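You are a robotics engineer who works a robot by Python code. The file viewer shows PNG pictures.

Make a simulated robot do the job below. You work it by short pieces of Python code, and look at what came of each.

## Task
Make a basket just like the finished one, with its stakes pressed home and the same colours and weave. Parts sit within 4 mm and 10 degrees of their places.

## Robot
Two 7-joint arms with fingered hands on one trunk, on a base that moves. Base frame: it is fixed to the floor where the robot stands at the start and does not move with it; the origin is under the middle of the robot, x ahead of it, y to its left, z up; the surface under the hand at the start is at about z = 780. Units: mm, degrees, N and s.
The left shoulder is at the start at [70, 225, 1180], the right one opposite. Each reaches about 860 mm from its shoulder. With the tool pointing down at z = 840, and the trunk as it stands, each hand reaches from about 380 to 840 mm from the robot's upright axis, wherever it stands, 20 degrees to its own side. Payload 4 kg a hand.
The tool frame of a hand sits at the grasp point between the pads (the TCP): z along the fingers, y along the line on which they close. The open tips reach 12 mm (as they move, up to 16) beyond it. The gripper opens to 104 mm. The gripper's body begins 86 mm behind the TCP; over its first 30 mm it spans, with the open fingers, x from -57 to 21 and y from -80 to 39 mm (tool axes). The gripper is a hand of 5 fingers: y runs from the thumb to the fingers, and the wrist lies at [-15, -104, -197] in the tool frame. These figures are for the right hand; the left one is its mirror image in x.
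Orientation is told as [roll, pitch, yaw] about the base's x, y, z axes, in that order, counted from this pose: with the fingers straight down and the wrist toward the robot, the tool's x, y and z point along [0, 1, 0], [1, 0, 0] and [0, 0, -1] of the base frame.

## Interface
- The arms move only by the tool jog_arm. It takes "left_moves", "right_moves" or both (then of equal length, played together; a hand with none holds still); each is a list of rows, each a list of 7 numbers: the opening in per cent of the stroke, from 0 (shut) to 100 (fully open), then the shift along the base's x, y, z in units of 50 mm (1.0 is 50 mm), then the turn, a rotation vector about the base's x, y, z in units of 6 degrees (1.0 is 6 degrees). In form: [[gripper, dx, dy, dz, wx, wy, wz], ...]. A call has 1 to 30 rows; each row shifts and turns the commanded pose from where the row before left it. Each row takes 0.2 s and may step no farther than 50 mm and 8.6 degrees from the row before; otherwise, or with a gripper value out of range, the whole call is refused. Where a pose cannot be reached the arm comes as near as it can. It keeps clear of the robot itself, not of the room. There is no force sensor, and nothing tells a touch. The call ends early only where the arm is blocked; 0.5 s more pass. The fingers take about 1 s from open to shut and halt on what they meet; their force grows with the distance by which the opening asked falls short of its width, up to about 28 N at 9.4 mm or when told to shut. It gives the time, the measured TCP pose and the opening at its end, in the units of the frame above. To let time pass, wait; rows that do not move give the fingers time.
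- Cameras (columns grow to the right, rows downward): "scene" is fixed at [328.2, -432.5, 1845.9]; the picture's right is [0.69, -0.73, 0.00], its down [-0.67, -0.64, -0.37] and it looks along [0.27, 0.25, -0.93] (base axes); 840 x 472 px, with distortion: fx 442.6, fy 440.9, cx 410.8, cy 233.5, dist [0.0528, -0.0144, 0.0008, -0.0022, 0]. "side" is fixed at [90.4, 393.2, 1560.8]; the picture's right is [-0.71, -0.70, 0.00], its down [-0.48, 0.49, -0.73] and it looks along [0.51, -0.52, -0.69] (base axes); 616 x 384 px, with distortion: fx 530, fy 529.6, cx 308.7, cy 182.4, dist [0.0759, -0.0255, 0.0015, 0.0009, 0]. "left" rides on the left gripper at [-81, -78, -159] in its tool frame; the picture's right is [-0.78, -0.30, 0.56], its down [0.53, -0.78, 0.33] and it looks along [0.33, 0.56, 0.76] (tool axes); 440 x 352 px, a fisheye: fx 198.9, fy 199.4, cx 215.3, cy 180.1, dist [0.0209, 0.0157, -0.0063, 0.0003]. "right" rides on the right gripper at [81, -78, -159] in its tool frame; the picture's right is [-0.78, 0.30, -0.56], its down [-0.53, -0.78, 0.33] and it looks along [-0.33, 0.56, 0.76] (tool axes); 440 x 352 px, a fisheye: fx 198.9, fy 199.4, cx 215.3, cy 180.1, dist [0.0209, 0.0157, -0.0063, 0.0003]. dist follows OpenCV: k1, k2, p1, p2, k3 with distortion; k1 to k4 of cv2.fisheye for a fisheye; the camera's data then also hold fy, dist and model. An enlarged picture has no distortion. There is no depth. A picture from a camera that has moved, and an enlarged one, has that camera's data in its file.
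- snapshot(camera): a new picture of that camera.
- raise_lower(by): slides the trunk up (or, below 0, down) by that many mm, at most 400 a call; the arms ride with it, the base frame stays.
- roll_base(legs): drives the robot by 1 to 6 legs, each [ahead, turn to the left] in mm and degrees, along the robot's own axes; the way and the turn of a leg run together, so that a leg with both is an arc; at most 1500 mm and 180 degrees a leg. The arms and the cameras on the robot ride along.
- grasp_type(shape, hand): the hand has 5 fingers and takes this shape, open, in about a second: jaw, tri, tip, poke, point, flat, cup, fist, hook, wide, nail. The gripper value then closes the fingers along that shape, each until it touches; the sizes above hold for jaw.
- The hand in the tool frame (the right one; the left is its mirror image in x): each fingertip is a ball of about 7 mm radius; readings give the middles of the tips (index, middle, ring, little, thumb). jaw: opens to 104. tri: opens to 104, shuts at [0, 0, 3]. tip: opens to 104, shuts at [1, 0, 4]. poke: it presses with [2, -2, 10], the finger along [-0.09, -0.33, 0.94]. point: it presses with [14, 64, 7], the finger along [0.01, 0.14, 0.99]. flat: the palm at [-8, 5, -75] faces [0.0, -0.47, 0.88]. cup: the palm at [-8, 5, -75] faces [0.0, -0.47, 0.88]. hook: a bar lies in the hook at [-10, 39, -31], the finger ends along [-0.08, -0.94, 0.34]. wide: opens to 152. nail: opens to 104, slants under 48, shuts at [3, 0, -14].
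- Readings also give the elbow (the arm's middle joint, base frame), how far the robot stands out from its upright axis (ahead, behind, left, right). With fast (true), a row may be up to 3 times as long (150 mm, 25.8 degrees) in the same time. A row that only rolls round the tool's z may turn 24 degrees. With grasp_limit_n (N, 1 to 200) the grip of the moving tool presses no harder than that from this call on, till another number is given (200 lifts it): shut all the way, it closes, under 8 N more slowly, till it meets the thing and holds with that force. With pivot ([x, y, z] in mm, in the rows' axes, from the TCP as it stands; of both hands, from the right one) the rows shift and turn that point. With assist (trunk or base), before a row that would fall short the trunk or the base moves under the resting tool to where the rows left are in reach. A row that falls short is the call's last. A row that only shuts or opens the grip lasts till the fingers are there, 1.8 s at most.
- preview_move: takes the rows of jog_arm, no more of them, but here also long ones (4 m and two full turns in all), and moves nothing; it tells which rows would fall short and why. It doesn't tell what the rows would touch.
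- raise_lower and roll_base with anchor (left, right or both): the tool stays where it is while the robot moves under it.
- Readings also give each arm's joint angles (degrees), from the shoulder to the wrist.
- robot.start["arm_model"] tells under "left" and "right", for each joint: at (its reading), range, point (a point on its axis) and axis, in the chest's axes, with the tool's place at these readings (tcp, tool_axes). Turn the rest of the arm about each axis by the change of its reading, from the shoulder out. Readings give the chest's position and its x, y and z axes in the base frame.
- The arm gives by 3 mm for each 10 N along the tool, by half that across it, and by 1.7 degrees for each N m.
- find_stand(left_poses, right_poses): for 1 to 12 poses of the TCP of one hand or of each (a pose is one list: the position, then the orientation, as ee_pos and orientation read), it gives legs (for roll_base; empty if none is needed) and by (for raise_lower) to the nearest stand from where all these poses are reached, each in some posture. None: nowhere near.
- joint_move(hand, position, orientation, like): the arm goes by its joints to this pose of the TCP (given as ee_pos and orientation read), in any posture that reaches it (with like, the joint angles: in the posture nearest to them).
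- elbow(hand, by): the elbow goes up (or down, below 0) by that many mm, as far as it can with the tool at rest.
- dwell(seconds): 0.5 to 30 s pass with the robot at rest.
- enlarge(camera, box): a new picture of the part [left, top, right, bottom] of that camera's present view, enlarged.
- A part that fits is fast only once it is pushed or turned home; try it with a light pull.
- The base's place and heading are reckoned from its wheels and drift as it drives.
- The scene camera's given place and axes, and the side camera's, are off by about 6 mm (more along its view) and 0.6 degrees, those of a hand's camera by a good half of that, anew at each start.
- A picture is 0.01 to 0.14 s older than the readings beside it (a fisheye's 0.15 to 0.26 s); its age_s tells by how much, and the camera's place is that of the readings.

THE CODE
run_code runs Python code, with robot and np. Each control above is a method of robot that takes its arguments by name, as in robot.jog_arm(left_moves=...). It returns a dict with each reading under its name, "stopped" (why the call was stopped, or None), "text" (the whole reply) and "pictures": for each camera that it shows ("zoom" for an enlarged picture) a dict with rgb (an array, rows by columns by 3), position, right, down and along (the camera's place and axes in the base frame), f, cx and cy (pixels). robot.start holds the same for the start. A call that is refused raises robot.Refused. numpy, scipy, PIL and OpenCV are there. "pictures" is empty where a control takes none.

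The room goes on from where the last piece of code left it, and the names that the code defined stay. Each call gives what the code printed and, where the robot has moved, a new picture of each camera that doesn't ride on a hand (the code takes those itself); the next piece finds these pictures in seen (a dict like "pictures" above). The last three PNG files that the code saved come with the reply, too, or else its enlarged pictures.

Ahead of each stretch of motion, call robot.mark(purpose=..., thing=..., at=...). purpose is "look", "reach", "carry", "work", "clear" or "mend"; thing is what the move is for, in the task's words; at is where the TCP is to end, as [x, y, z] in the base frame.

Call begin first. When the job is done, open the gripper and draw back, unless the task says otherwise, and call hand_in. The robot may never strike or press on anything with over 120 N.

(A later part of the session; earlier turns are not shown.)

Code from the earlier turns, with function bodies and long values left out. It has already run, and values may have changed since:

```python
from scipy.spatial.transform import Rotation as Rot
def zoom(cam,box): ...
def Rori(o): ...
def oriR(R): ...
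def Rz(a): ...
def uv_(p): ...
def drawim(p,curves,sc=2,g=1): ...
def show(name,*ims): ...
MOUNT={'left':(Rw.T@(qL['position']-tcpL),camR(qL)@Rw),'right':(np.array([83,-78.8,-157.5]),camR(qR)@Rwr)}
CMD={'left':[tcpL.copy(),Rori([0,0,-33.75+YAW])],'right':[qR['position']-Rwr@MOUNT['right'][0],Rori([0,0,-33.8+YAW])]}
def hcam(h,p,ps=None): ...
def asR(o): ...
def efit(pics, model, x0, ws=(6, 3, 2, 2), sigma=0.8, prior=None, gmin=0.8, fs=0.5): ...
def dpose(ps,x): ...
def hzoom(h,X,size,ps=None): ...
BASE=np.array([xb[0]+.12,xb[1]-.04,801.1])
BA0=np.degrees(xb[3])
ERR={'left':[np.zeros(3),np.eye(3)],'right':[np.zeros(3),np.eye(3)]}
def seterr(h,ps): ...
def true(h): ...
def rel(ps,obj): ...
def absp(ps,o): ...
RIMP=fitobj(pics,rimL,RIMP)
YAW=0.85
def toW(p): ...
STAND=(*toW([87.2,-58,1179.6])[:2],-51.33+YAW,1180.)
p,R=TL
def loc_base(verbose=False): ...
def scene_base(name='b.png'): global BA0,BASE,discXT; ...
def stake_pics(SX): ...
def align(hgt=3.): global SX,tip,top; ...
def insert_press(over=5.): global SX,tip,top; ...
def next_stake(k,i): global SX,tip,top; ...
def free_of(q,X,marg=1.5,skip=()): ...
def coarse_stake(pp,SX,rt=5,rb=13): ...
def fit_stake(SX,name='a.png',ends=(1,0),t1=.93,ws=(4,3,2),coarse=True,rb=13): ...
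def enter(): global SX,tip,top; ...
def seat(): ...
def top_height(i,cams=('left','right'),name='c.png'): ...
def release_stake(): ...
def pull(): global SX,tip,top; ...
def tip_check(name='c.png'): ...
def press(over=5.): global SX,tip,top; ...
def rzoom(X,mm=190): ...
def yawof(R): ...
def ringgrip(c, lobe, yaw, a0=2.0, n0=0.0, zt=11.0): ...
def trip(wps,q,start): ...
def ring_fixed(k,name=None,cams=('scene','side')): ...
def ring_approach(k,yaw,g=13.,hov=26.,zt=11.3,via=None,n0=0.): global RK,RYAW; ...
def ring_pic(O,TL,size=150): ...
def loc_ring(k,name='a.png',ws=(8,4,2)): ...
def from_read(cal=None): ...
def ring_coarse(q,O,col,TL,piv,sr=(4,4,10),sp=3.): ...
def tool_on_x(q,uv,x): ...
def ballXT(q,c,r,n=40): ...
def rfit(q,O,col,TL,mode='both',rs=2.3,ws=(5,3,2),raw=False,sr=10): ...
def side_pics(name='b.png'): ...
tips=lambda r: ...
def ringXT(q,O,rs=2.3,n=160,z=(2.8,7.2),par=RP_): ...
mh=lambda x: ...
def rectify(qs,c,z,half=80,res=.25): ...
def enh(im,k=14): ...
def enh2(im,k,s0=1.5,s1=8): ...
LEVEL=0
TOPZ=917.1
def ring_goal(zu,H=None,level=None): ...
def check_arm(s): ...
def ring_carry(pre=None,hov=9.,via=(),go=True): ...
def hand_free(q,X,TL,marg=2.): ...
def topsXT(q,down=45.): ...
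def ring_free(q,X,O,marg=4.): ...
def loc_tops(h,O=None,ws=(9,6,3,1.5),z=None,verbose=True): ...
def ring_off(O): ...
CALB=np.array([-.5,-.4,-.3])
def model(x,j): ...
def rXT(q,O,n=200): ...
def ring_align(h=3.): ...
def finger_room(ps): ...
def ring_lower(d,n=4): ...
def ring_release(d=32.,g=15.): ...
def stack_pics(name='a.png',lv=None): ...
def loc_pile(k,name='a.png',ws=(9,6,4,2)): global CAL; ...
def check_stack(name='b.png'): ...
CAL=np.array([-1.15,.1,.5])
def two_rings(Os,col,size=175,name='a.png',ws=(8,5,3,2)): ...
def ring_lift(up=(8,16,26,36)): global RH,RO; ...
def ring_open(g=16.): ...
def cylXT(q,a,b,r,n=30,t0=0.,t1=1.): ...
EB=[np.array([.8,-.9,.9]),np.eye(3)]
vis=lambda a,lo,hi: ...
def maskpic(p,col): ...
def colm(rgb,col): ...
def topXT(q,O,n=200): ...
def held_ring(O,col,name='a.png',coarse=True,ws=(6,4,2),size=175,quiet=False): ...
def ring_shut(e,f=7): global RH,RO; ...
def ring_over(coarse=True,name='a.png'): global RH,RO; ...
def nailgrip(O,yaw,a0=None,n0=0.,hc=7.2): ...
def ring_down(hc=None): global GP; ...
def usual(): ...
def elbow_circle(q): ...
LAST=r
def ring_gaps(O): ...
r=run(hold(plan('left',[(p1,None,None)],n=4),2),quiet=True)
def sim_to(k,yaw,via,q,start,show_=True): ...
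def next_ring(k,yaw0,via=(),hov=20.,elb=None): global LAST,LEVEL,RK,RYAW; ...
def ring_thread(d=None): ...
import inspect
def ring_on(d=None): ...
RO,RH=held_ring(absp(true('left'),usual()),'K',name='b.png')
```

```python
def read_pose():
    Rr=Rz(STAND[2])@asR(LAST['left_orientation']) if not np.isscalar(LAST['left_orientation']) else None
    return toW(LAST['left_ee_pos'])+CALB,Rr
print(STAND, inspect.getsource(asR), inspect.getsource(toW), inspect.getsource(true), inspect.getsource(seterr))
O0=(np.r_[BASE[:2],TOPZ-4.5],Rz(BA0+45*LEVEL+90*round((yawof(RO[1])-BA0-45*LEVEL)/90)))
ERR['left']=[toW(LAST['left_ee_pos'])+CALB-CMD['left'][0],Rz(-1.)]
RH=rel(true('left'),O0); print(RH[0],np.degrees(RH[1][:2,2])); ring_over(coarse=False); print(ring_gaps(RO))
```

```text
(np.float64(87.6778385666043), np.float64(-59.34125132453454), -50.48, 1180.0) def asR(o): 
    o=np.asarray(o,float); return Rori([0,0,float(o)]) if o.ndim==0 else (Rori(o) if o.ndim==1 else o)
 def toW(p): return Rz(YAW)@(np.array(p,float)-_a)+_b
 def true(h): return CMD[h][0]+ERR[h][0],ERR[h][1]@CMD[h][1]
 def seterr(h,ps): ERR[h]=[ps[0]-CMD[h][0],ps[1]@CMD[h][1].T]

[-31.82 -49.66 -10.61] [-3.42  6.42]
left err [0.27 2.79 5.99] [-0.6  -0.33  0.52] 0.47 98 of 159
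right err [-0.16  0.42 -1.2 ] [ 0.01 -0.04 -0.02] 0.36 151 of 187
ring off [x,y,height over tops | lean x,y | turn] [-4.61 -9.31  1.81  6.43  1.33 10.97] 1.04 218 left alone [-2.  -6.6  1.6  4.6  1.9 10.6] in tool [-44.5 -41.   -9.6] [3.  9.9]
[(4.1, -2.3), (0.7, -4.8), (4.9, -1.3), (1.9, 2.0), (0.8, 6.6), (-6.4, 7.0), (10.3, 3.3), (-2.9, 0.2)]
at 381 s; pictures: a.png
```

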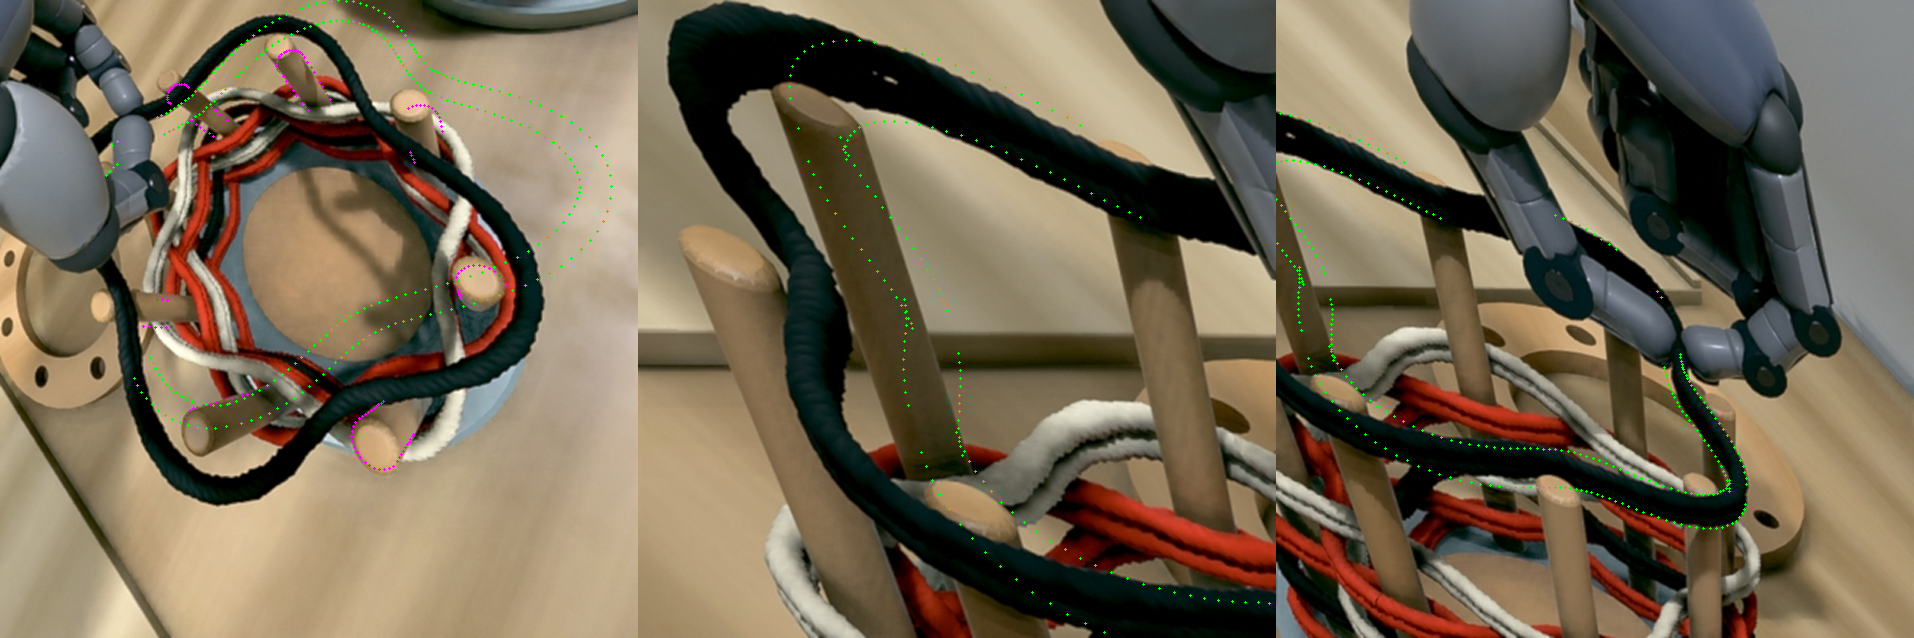

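```python
def loc_tops_ms(O,starts,ws=(5,3,1.5)):
    E0=[ERR['left'][0].copy(),ERR['left'][1].copy()]; TL=true('left'); z=hzoom('left',O[0]*.5+(BASE+[0,0,116])*.5,180,TL); res=[]
    q=hcam('left',z,TL); down=np.clip(116-10*LEVEL-3,10,45); X=topsXT(q,down)[0]; ok=hand_free(q,X,TL)&ring_free(q,X,O,2.)
    def model(x,j): q=hcam('left',z,dpose(TL,x)); X,T=topsXT(q,down); return q,X[ok],T[ok]
    for s in starts:
        x,e,n=efit([z],model,np.r_[s,0,0,0].astype(float),ws,prior=lambda x:np.r_[x[:3]/20,x[3:]/.3*.5],gmin=.6); res.append((-n+20*e,x,e,n))
    res.sort(key=lambda r:r[0]); x=res[0][1]; seterr('left',dpose(TL,x))
    print([(r[1][:3].round(1).tolist(),round(r[2],2),r[3]) for r in res[:4]],'of',ok.sum()); return z,model(x,0),model(np.zeros(6),0)
ERR['left']=[toW(LAST['left_ee_pos'])+CALB-CMD['left'][0],Rz(-.5)]
z,m1,m0=loc_tops_ms(O0,[(0,0,0),(2,0,0),(-2,0,0),(0,2,0),(0,-2,0),(0,0,2),(0,0,-2)])
print(ERR['left'][0],Rot.from_matrix(ERR['left'][1]).as_rotvec(degrees=True))
show('a.png',drawim(m0[0],[m0[1]],1.8,.9),drawim(m1[0],[m1[1]],1.8,.9))
```

```text
[([-0.0, 3.0, -1.6], 0.32, 129), ([-0.4, -0.4, 4.1], 0.59, 103), ([0.3, 0.8, 2.2], 0.64, 102), ([-0.0, -3.7, 0.9], 0.5, 98)] of 186
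[-0.07  2.45 -1.65] [ 1.27 -0.47 -0.8 ]
at 381 s; pictures: a.png
```

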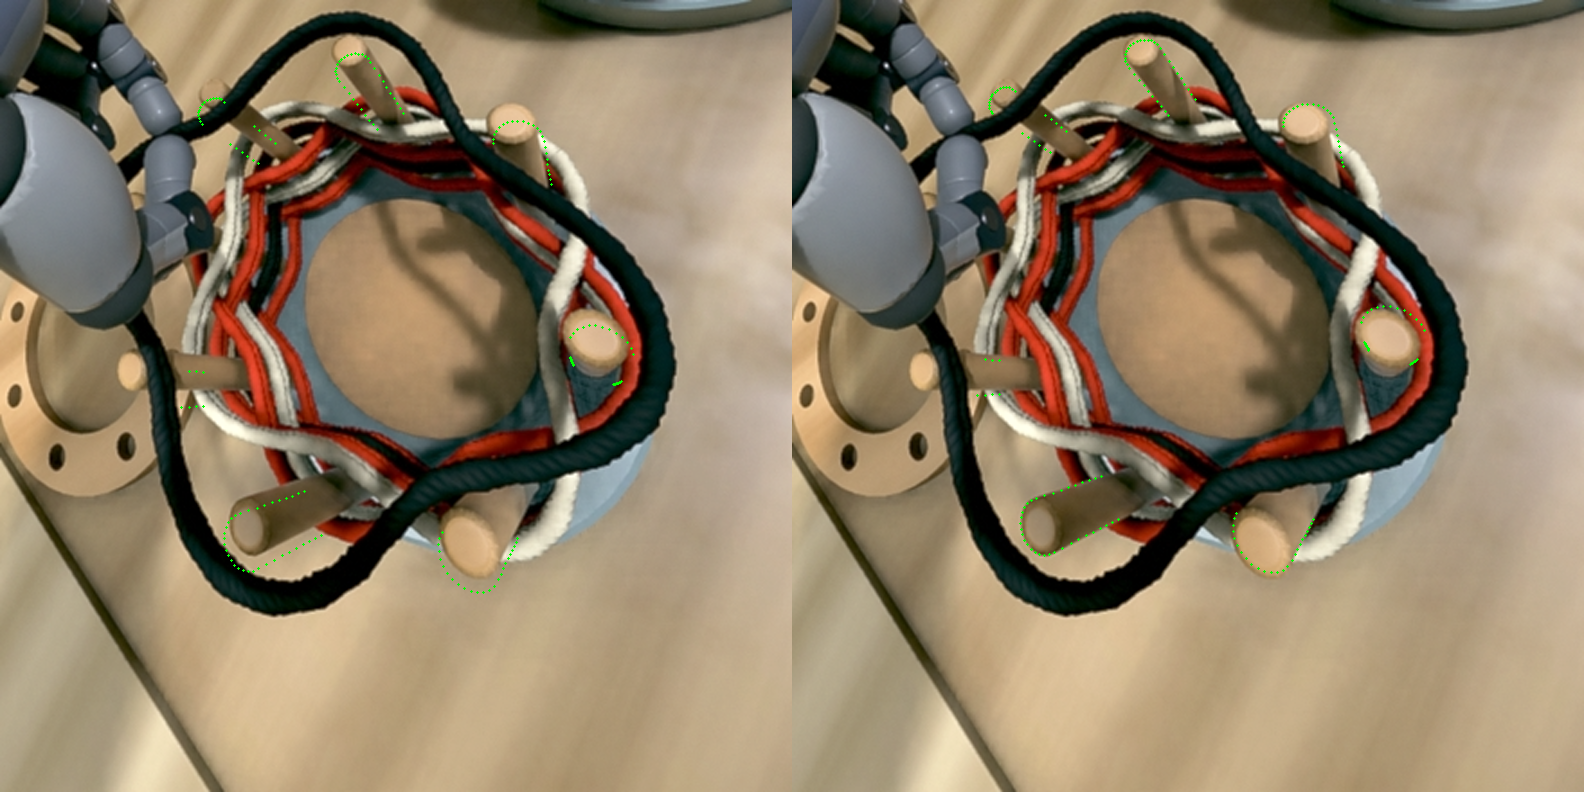

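```python
print(YAW)
def err_read(h='left',cal=None):
    Rr=Rz(YAW)@Rori(np.array(LAST[h+'_orientation'],float)); ERR[h]=[toW(LAST[h+'_ee_pos'])+(CALB if cal is None else cal)-CMD[h][0],Rr@CMD[h][1].T]
err_read(); print(ERR['left'][0],Rot.from_matrix(ERR['left'][1]).as_rotvec(degrees=True)); TR=true('left')
z,m1,m0=loc_tops_ms(O0,[(0,0,0),(2,0,0),(-2,0,0),(0,2,0),(0,-2,0),(0,0,2),(0,0,-2)],ws=(7,4,2,1.5))
print(ERR['left'][0],Rot.from_matrix(ERR['left'][1]).as_rotvec(degrees=True))
z,m1,_=loc_tops_ms(O0,[(0,0,0),(0,-1,1)],ws=(4,2,1.5))
print(ERR['left'][0],Rot.from_matrix(ERR['left'][1]).as_rotvec(degrees=True), 'vs read',true('left')[0]-TR[0],Rot.from_matrix(true('left')[1]@TR[1].T).as_rotvec(degrees=True))
show('a.png',drawim(m0[0],[m0[1]],1.8,.9),drawim(m1[0],[m1[1]],1.8,.9))
```

```text
0.85
[-0.05 -0.59 -0.09] [ 0.54 -0.1  -0.29]
[([-0.6, 1.4, -0.9], 0.54, 101), ([-0.5, 0.6, -1.6], 0.73, 95), ([1.6, 5.0, -0.8], 0.52, 85), ([2.6, -0.6, 5.3], 0.46, 83)] of 185
[-0.62  0.83 -1.  ] [ 1.88 -1.81 -0.16]
[([-0.5, 0.0, 3.7], 0.58, 89), ([-0.6, -1.0, 2.8], 0.66, 88)] of 182
[-1.12  0.86  2.68] [ 1.54 -4.59  0.27] vs read [-1.07  1.45  2.77] [ 0.99 -4.5   0.54]
at 381 s; pictures: a.png
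```

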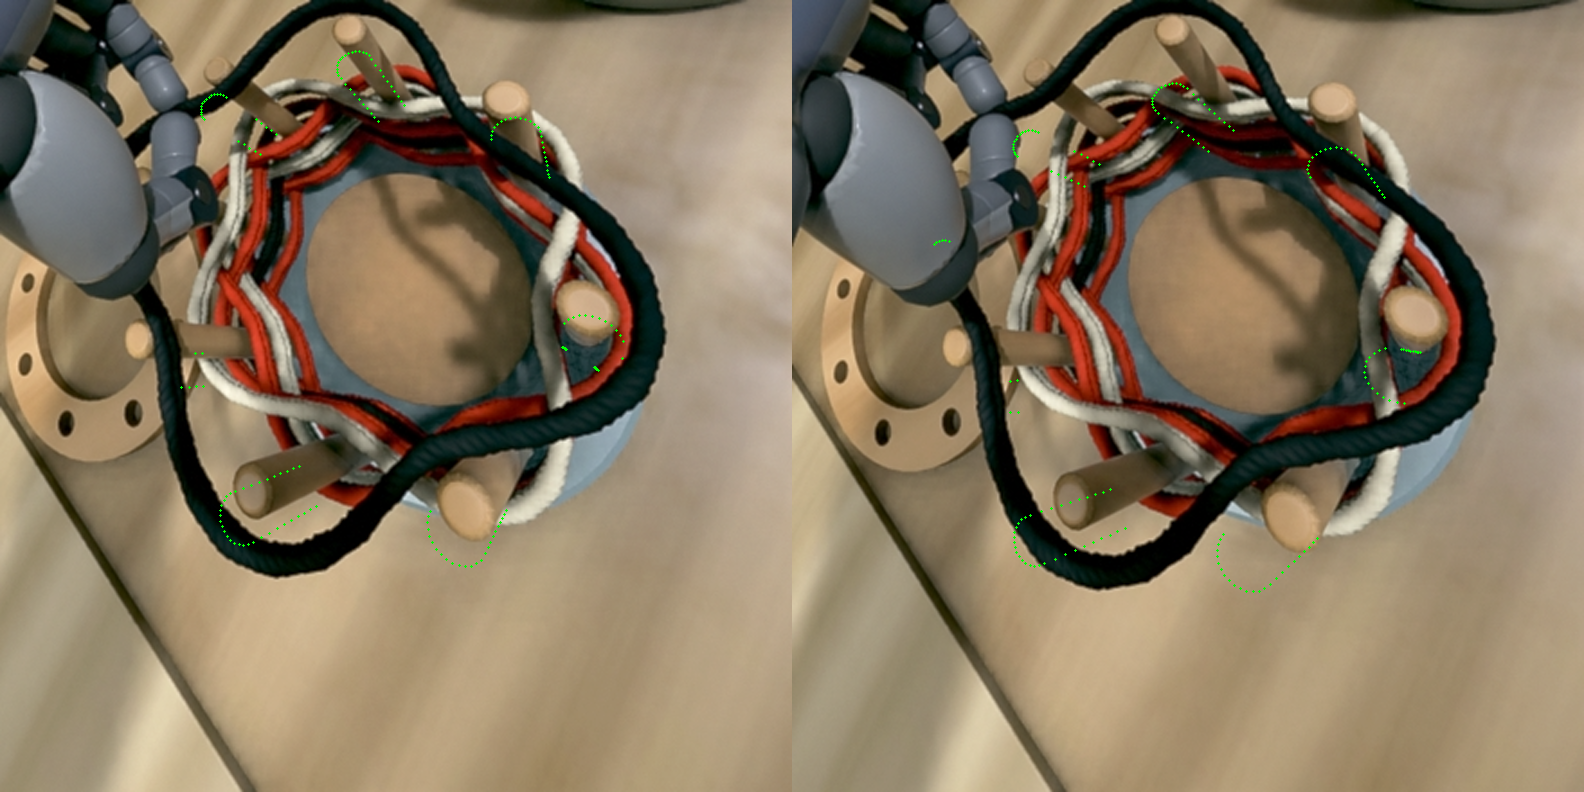

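```python
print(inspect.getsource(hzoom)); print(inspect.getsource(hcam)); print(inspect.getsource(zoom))
r=robot.snapshot(camera='left'); print({k:r[k] for k in r if k.startswith('left_') and k not in ('left_fingertips',)}); print({k:LAST[k] for k in ('left_ee_pos','left_orientation','left_joint angles','time')}); print(r['time'])
p=r['pictures']['left']; print({k:p[k] for k in p if k!='rgb'})
```

```text
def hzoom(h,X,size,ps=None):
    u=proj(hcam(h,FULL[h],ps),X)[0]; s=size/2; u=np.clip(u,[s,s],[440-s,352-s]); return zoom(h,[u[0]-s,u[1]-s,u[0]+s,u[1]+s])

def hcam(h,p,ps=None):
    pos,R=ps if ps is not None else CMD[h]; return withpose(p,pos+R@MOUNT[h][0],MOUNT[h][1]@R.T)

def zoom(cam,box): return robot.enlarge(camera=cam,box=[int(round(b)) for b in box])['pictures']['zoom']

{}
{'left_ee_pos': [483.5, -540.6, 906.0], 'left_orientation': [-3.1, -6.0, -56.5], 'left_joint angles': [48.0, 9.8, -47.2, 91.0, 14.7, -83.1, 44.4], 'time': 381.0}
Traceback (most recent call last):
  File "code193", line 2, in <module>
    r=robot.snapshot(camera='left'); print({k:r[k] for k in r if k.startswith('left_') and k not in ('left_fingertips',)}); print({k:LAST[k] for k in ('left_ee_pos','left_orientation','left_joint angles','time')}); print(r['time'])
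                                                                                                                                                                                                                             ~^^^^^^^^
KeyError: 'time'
at 381 s; pictures: none, as the robot has not moved
```

```python
print(r.keys()); print(r['text'][:600])
p=r['pictures']['left']; print({k:p[k] for k in p if k!='rgb'}); print(MOUNT['left'])
Rr=Rori(np.array(LAST['left_orientation'],float)); print(np.array(LAST['left_ee_pos'])+Rr@np.array([-81,-78,-159.]))
```

```text
dict_keys(['stopped', 'text', 'taken', 'pictures'])
taken
{'position': array([ 372.6, -500.7, 1060.4]), 'right': array([-0.8 , -0.24, -0.54]), 'down': array([ 0.02,  0.9 , -0.44]), 'along': array([ 0.59, -0.37, -0.72]), 'f': 198.9, 'cx': 215.3, 'cy': 180.1, 'fy': 199.4, 'dist': array([ 0.02,  0.02, -0.01,  0.  ]), 'model': 'fisheye', 'age_s': 0.194}
(array([ -77.65,  -77.1 , -159.83]), array([[-0.78, -0.3 ,  0.56],
       [ 0.53, -0.78,  0.33],
       [ 0.33,  0.55,  0.76]]))
[ 371.   -501.59 1060.1 ]
at 381 s; pictures: none, as the robot has not moved
```

```python
err_read(); TL=true('left'); ims=[]
for d in ([0,0,0],[0,6,0],[0,-6,0]):
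    z=hzoom('left',O0[0]*.5+(BASE+[0,0,116])*.5+d,180,TL); print({k:z[k] for k in z if k!='rgb'},z['rgb'].shape)
    q=hcam('left',z,TL); ims.append(drawim(q,[topsXT(q,30)[0]],1.4,.9))
show('a.png',*ims)
```

```text
{'position': array([ 372.6, -500.7, 1060.4]), 'right': array([-0.8 , -0.24, -0.54]), 'down': array([ 0.02,  0.9 , -0.44]), 'along': array([ 0.59, -0.37, -0.72]), 'f': 301.5, 'cx': 94.0, 'cy': 14.3, 'age_s': 0.194} (440, 440, 3)
{'position': array([ 372.6, -500.7, 1060.4]), 'right': array([-0.8 , -0.24, -0.54]), 'down': array([ 0.02,  0.9 , -0.44]), 'along': array([ 0.59, -0.37, -0.72]), 'f': 303.9, 'cx': 98.8, 'cy': 14.2, 'age_s': 0.194} (440, 440, 3)
{'position': array([ 372.6, -500.7, 1060.4]), 'right': array([-0.8 , -0.24, -0.54]), 'down': array([ 0.02,  0.9 , -0.44]), 'along': array([ 0.59, -0.37, -0.72]), 'f': 313.0, 'cx': 90.6, 'cy': 27.8, 'age_s': 0.194} (440, 440, 3)
at 381 s; pictures: a.png
```

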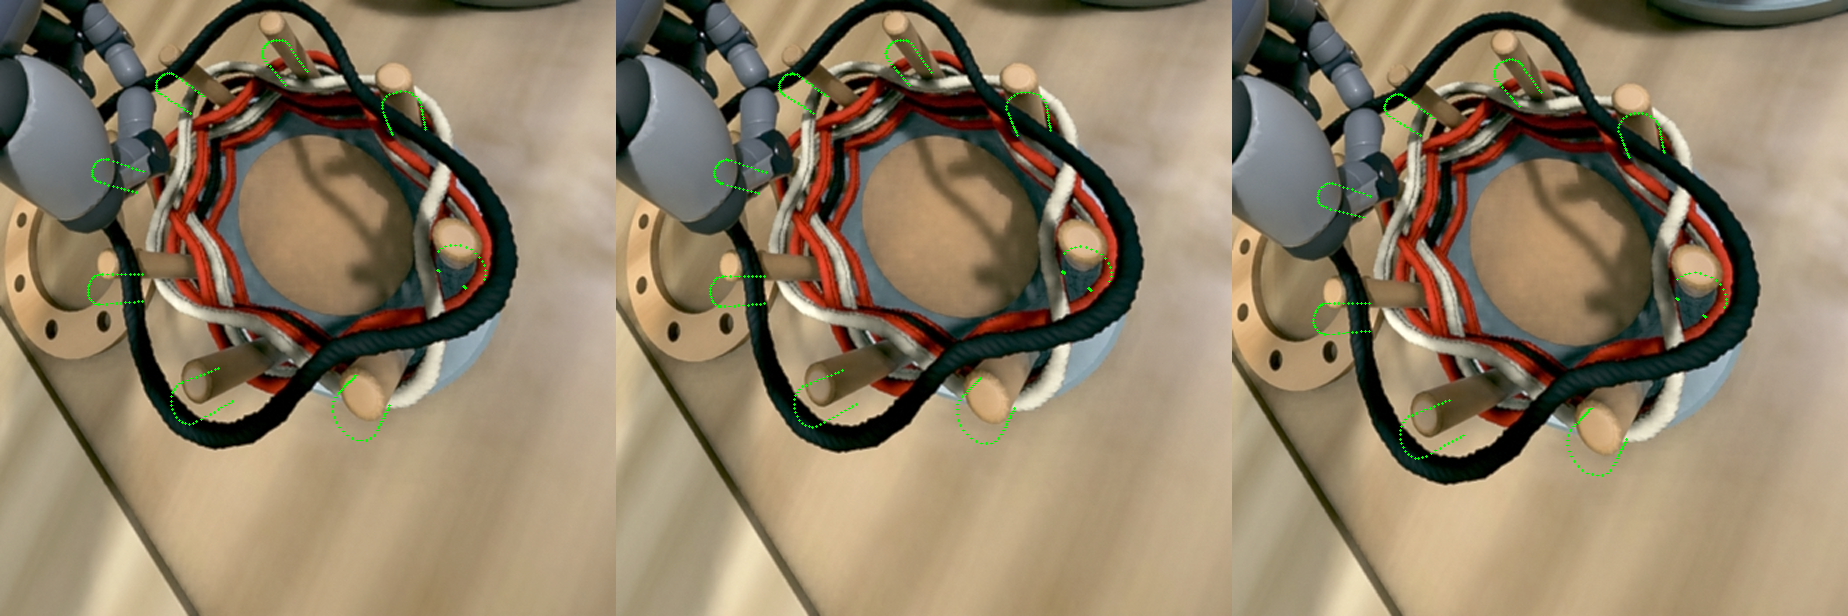

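```python
np.set_printoptions(precision=4)
for n,M in [('CMD',CMD['left'][1]),('ERR',ERR['left'][1]),('RH',RH[1]),('RO',RO[1]),('CMDr',CMD['right'][1]),('ERRr',ERR['right'][1]),('EB',EB[1]),('MOUNT',MOUNT['left'][1]),('MOUNTr',MOUNT['right'][1]),('RIMP',RIMP[1])]: print(n,np.linalg.svd(M)[1])
np.set_printoptions(precision=2)
```

```text
CMD [1.0262 1.0069 0.9725]
ERR [1.0262 1.0069 0.9725]
RH [1.261  1.0641 0.7783]
RO [1.1675 1.0422 0.846 ]
CMDr [1. 1. 1.]
ERRr [1. 1. 1.]
EB [1. 1. 1.]
MOUNT [1. 1. 1.]
MOUNTr [1. 1. 1.]
RIMP [1. 1. 1.]
at 381 s; pictures: none, as the robot has not moved
```

```python
def ON(M): U,_,Vt=np.linalg.svd(M); return U@Vt
def rel(ps,obj): R=ON(ps[1]); return R.T@(obj[0]-ps[0]),ON(R.T@obj[1])
def seterr(h,ps): ERR[h]=[ps[0]-CMD[h][0],ON(ps[1]@CMD[h][1].T)]
def true(h): return CMD[h][0]+ERR[h][0],ON(ERR[h][1]@CMD[h][1])
def aim(h,pos,o,g=None): return (np.array(pos,float)-ERR[h][0],ON(ERR[h][1].T@asR(o)),g)
def tool_for(O,held): Rt=ON(O[1]@held[1].T); return O[0]-Rt@held[0],Rt
CMD['left'][1]=ON(CMD['left'][1]); err_read(); print(ERR['left'][0],Rot.from_matrix(ERR['left'][1]).as_rotvec(degrees=True))
RO,RH=held_ring(absp(true('left'),usual()),'K',name=None); ring_over(coarse=False); print(ring_gaps(RO))
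```

```text
[-0.05 -0.59 -0.09] [ 0.54 -0.1  -0.29]
ring in tool [-28.85 -51.41  -9.58] underside at pinch -6.4 up [-3.9  5.5] | world [ 437.74 -509.2   911.38] [ 0.07 -0.91 -2.53] 0.59 288 of 310
left err [-0.73 -0.37  0.18] [ 0.39  0.03 -0.09] 0.25 150 of 180
right err [-0.24  0.46 -1.36] [-0.01 -0.08 -0.02] 0.38 185 of 200
ring off [x,y,height over tops | lean x,y | turn] [ 0.3   0.68 -5.55 -1.12 -0.12  0.45] 0.62 690 left alone [ 0.3  0.7 -5.5 -0.8  0.   0.5] in tool [-28.8 -51.4  -9.4] [-4.3  5.5]
[(1.4, -4.8), (2.2, -4.3), (2.3, -5.0), (1.4, -5.8), (2.7, -6.3), (1.8, -6.9), (1.7, -6.1), (2.7, -5.4)]
at 381 s; pictures: a.png
```

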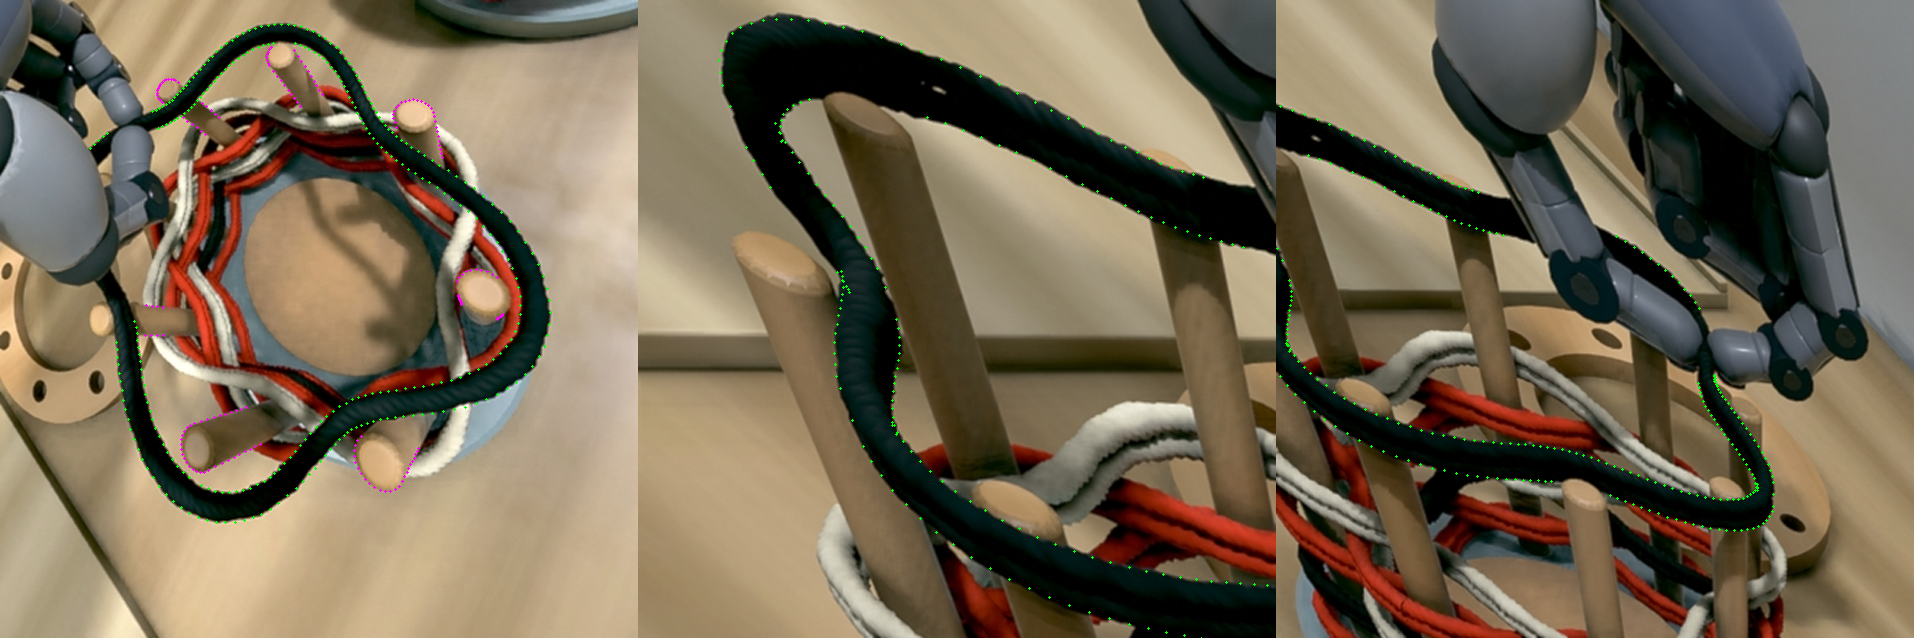

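```python
print(finger_room(ring_goal(TOPZ-30)))
ring_lower(30.,4); o=ring_off(RO)
if abs(o[2]+30)<4.5 and np.abs(o[3:5]).max()<3: ring_open()
```

```text
{'thumb': 7.1, 'index': 4.8, 'middle': 8.4, 'ring': 11.1, 'little': 19.6}
382.3 [[-3.8, 6.0, -14.4], [-3.0, -10.0, -14.7]]
left err [-1.63  0.13  0.99] [ 0.15 -0.1  -0.19] 0.28 178 of 194
right err [-0.77  0.33 -0.55] [-0.07 -0.08 -0.04] 0.33 223 of 250
ring off [x,y,height over tops | lean x,y | turn] [ -0.95   0.5  -29.56  -0.33  -0.03   0.2 ] 0.57 625 left alone [ -0.9   0.5 -29.4   0.1   0.3   0.2] in tool [-29.  -51.4  -9.3] [-4.6  5.6]
383.8 [[-3.1, 15.4, -14.4], [-3.1, -15.4, -15.1]]
at 384 s; pictures: scene, side, a.png, b.png
```

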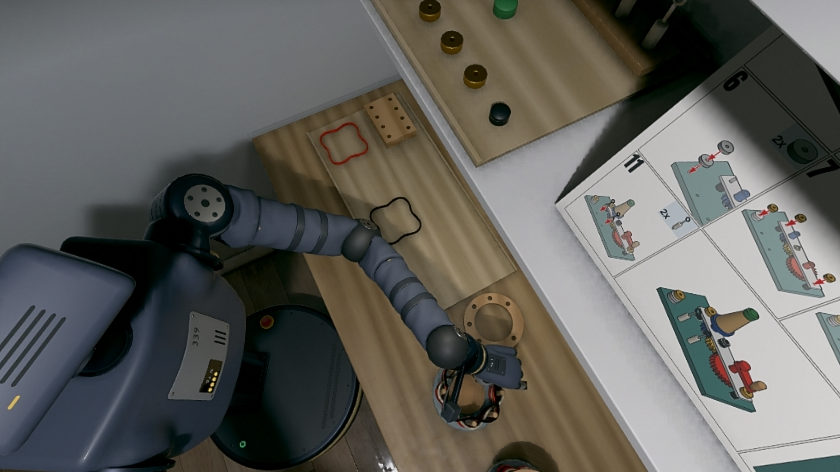

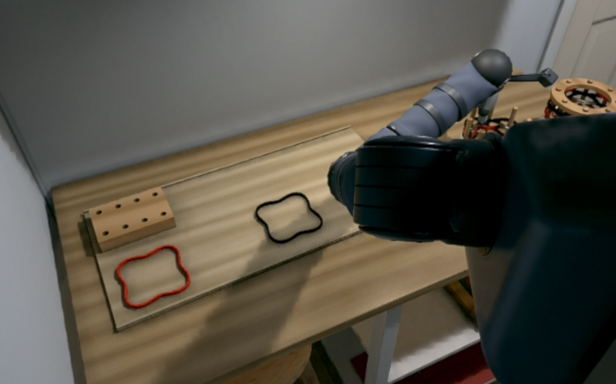

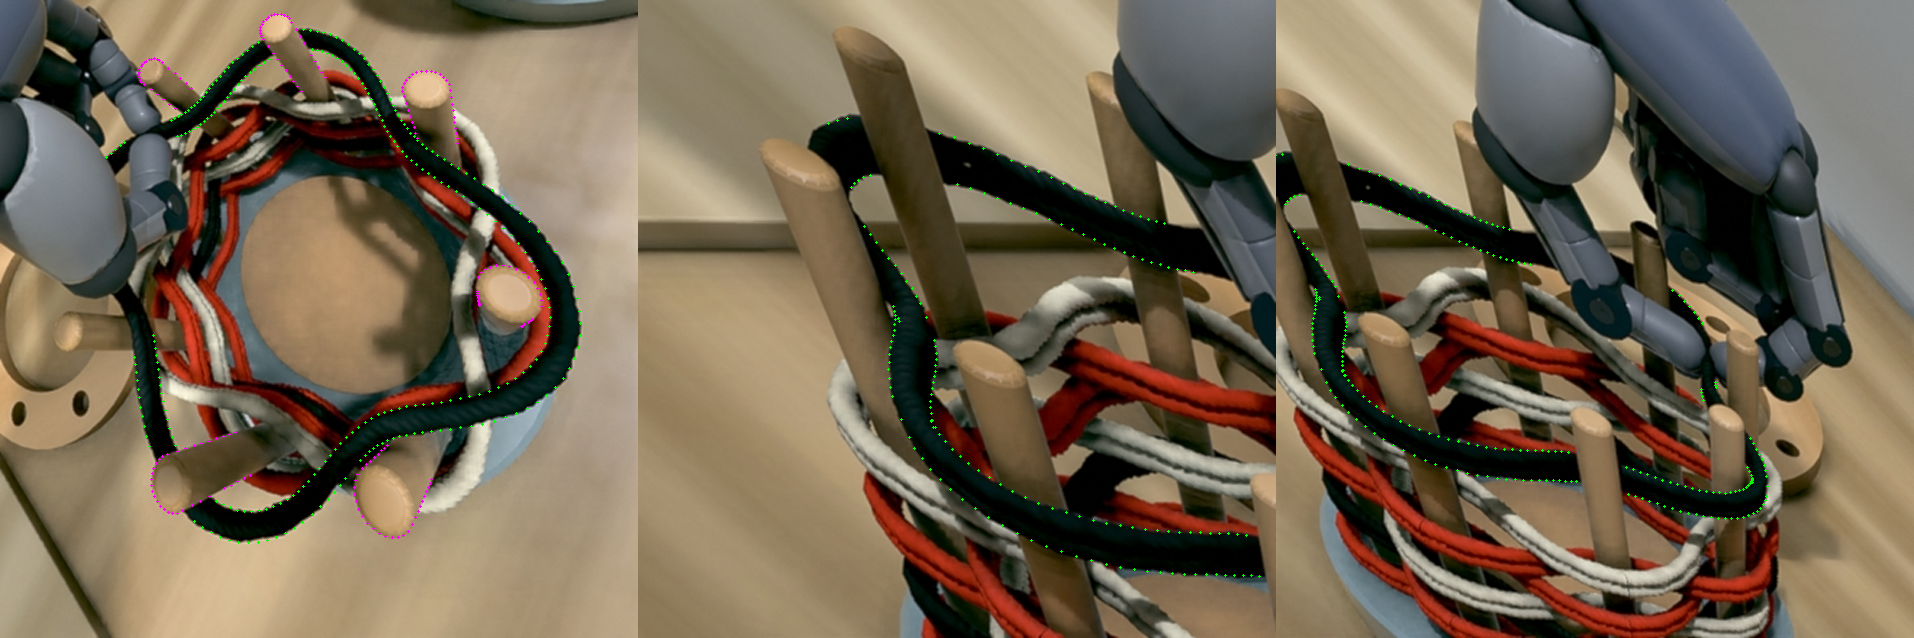

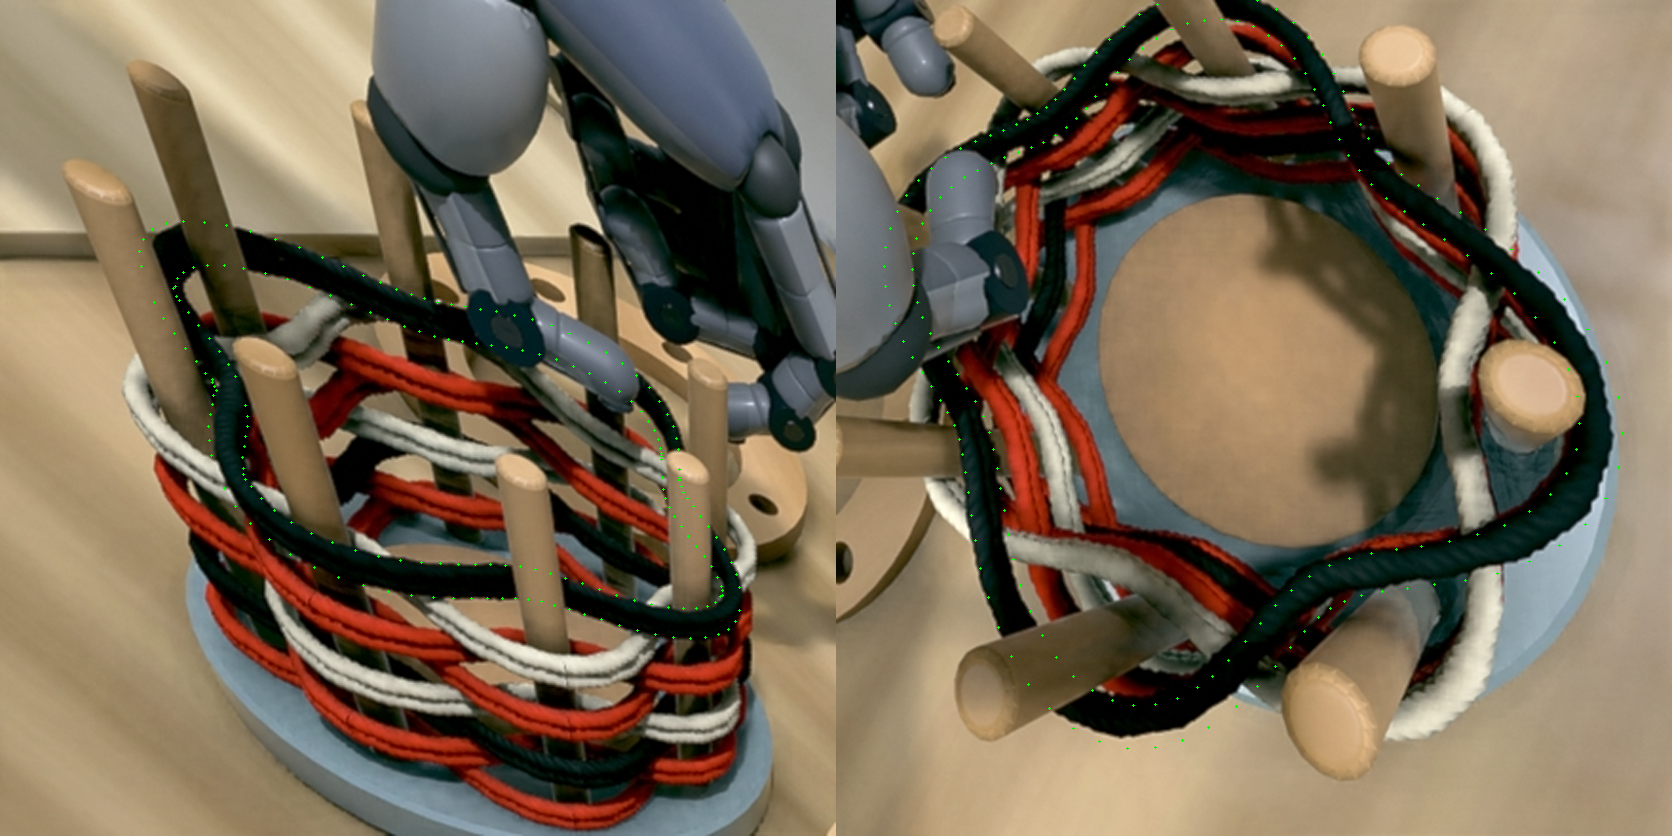

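```python
O,qs=ring_fixed('K0',cams=('side',)); print(O[0],yawof(O[1]))
next_ring('K0',-28)
```

```text
K0 moved [-0.07  0.14 -0.02] 0.4 214
[630.32 -98.55 788.  ] 26.888839513872945
rows 18 elbow u max 407 z min 951 q4 max 130 q6 min -99 end [-29.  68.   6. 120.  28. -57.  61.]
388.5 yaw -27.993872940878788 [[-3.1, 15.4, -14.4], [-3.1, -15.4, -15.1]] elbow [402.43 410.23] 1059.8 [-28.8, 67.8, 6.8, 119.8, 29.5, -57.8, 59.1]
base moved [-0.03  0.01  0.02] 0.3 176
disc off [-1.55  1.08] 0.23 105
tops off [[-0.1, -0.0], [-0.1, 0.0], [-0.0, 0.0], [-0.7, 0.3], [0.0, -0.1], [0.1, -0.1], [0.1, 0.0], [-0.0, 0.0]]
ring 8 off its place [ 1.  -0.7 -0.4 -0.  -0.  -0.8] 0.52 621
true-cmd [ 1.46 -0.16  2.83] [ 0.36  0.17 -0.24] true-read [-1.45  0.48  0.15] 0.38 301 of 335
at 389 s; pictures: scene, side, b.png, a.png
```

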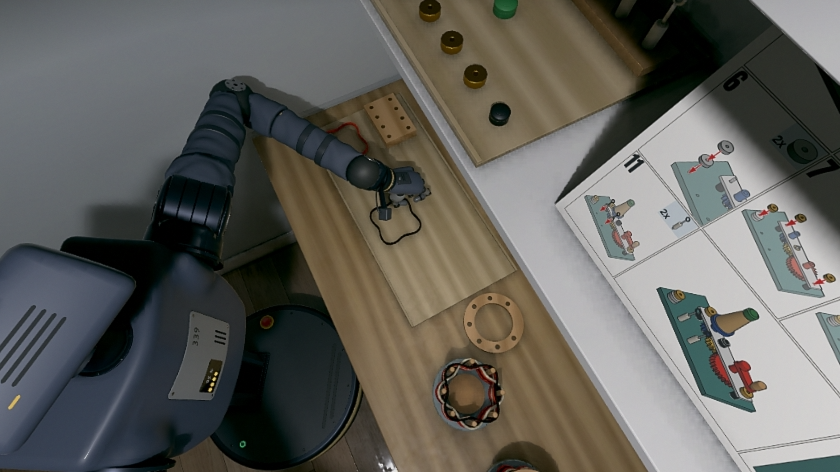

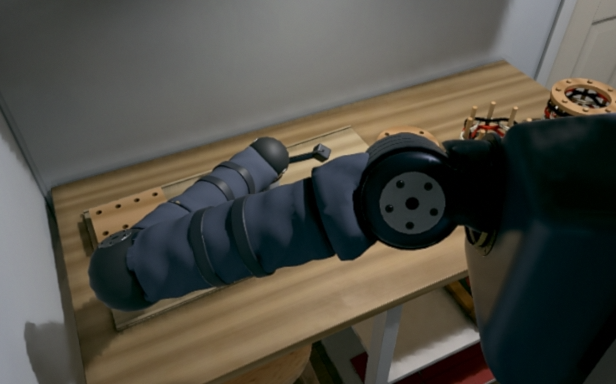

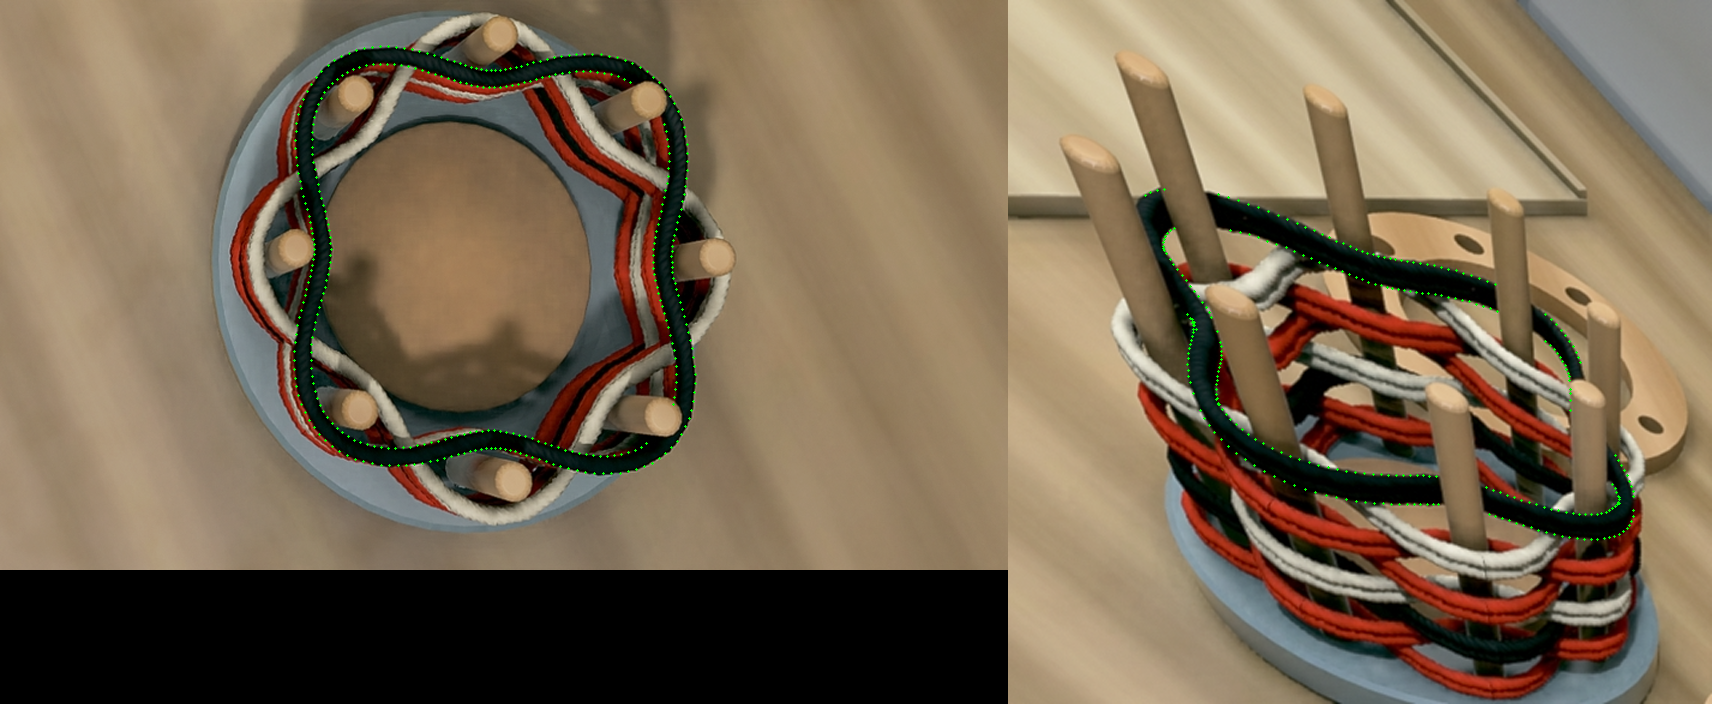

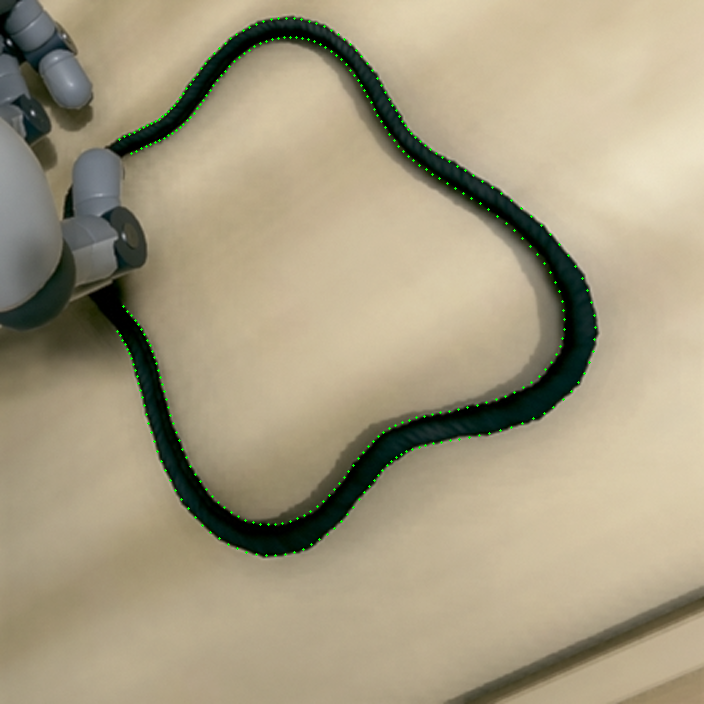

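```python
e=ring_down()
if np.abs(e).max()<3.2:
    if ring_shut(e): ring_lift()
```

```text
true-cmd [0.13 1.75 3.12] [ 0.71  0.3  -0.01] true-read [-1.28  1.56  0.45] 0.47 281 of 325
389.8 [[-3.1, 15.4, -14.4], [-3.1, -15.4, -15.1]] off (tool axes) [ 1.46 -0.63 -1.93]
391.9 [[-4.4, 7.0, -14.0], [-3.5, -10.1, -16.0]] 1.9
ring in tool [-30.53 -50.09 -10.01] underside at pinch -7.1 up [0.4 3.2] | world [629.37 -97.81 791.25] [ 2.78  2.07 27.58] 0.43 265 of 310
393.3 [[-4.4, 7.0, -14.0], [-2.7, -9.5, -16.3]] 1.4
ring in tool [-27.35 -51.92 -11.02] underside at pinch -7.2 up [-2.1  5.3] | world [629.79 -94.41 826.67] [ 5.05  1.58 24.02] 0.7 293 of 308
at 393 s; pictures: scene, side, a.png
```

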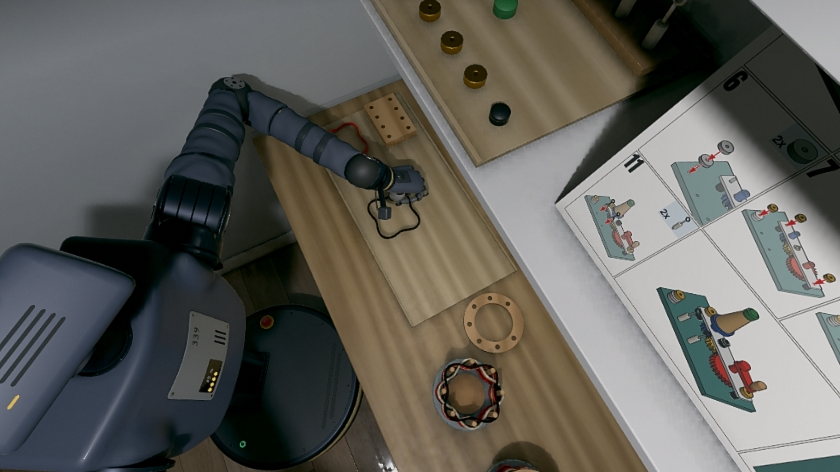

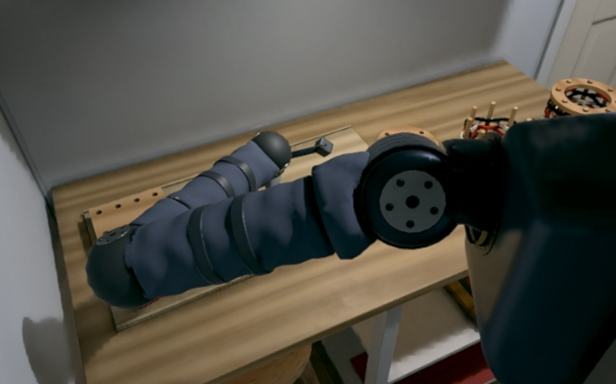

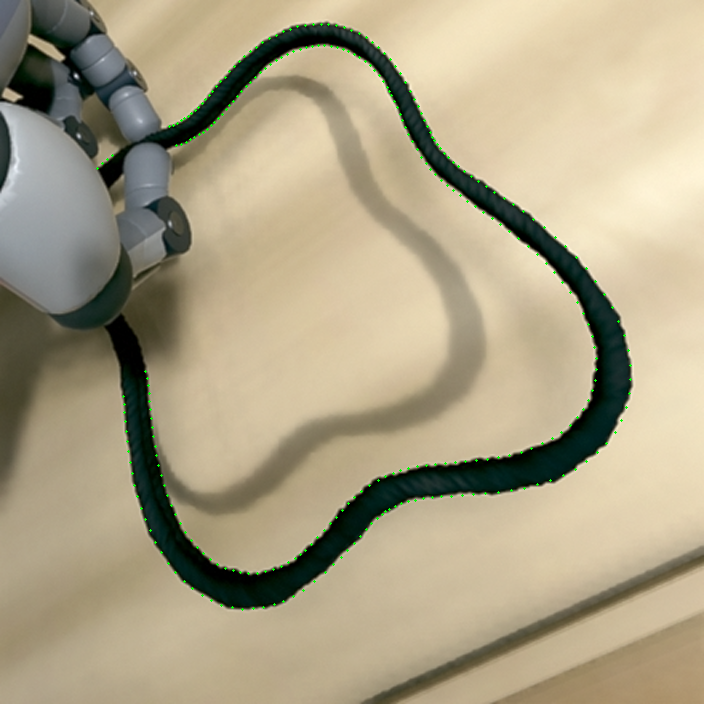

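```python
ring_carry(hov=10.); ring_over()
```

```text
rows 16 elbow u max 404 z min 976 q4 max 126 q6 min -83 end [ 55.  10. -47.  79.  50. -69.  -2.]
lowest near the stakes 9.100000000000023
397.2 [[-4.4, 7.0, -14.0], [-2.7, -10.1, -14.8]] 1.0
left err [-1.88  0.51  4.06] [-0.46 -0.38  0.06] 0.37 146 of 167
right err [-0.59  0.44 -0.81] [-0.03 -0.07 -0.03] 0.36 204 of 227
ring off [x,y,height over tops | lean x,y | turn] [-3.91  0.98  9.3  -1.31  0.61  1.08] 0.64 770 left alone [-3.9  1.  10.9 -1.1  1.3  1.2] in tool [-28.3 -51.6  -7.6] [-3.1  5.3]
at 397 s; pictures: scene, side, a.png
```

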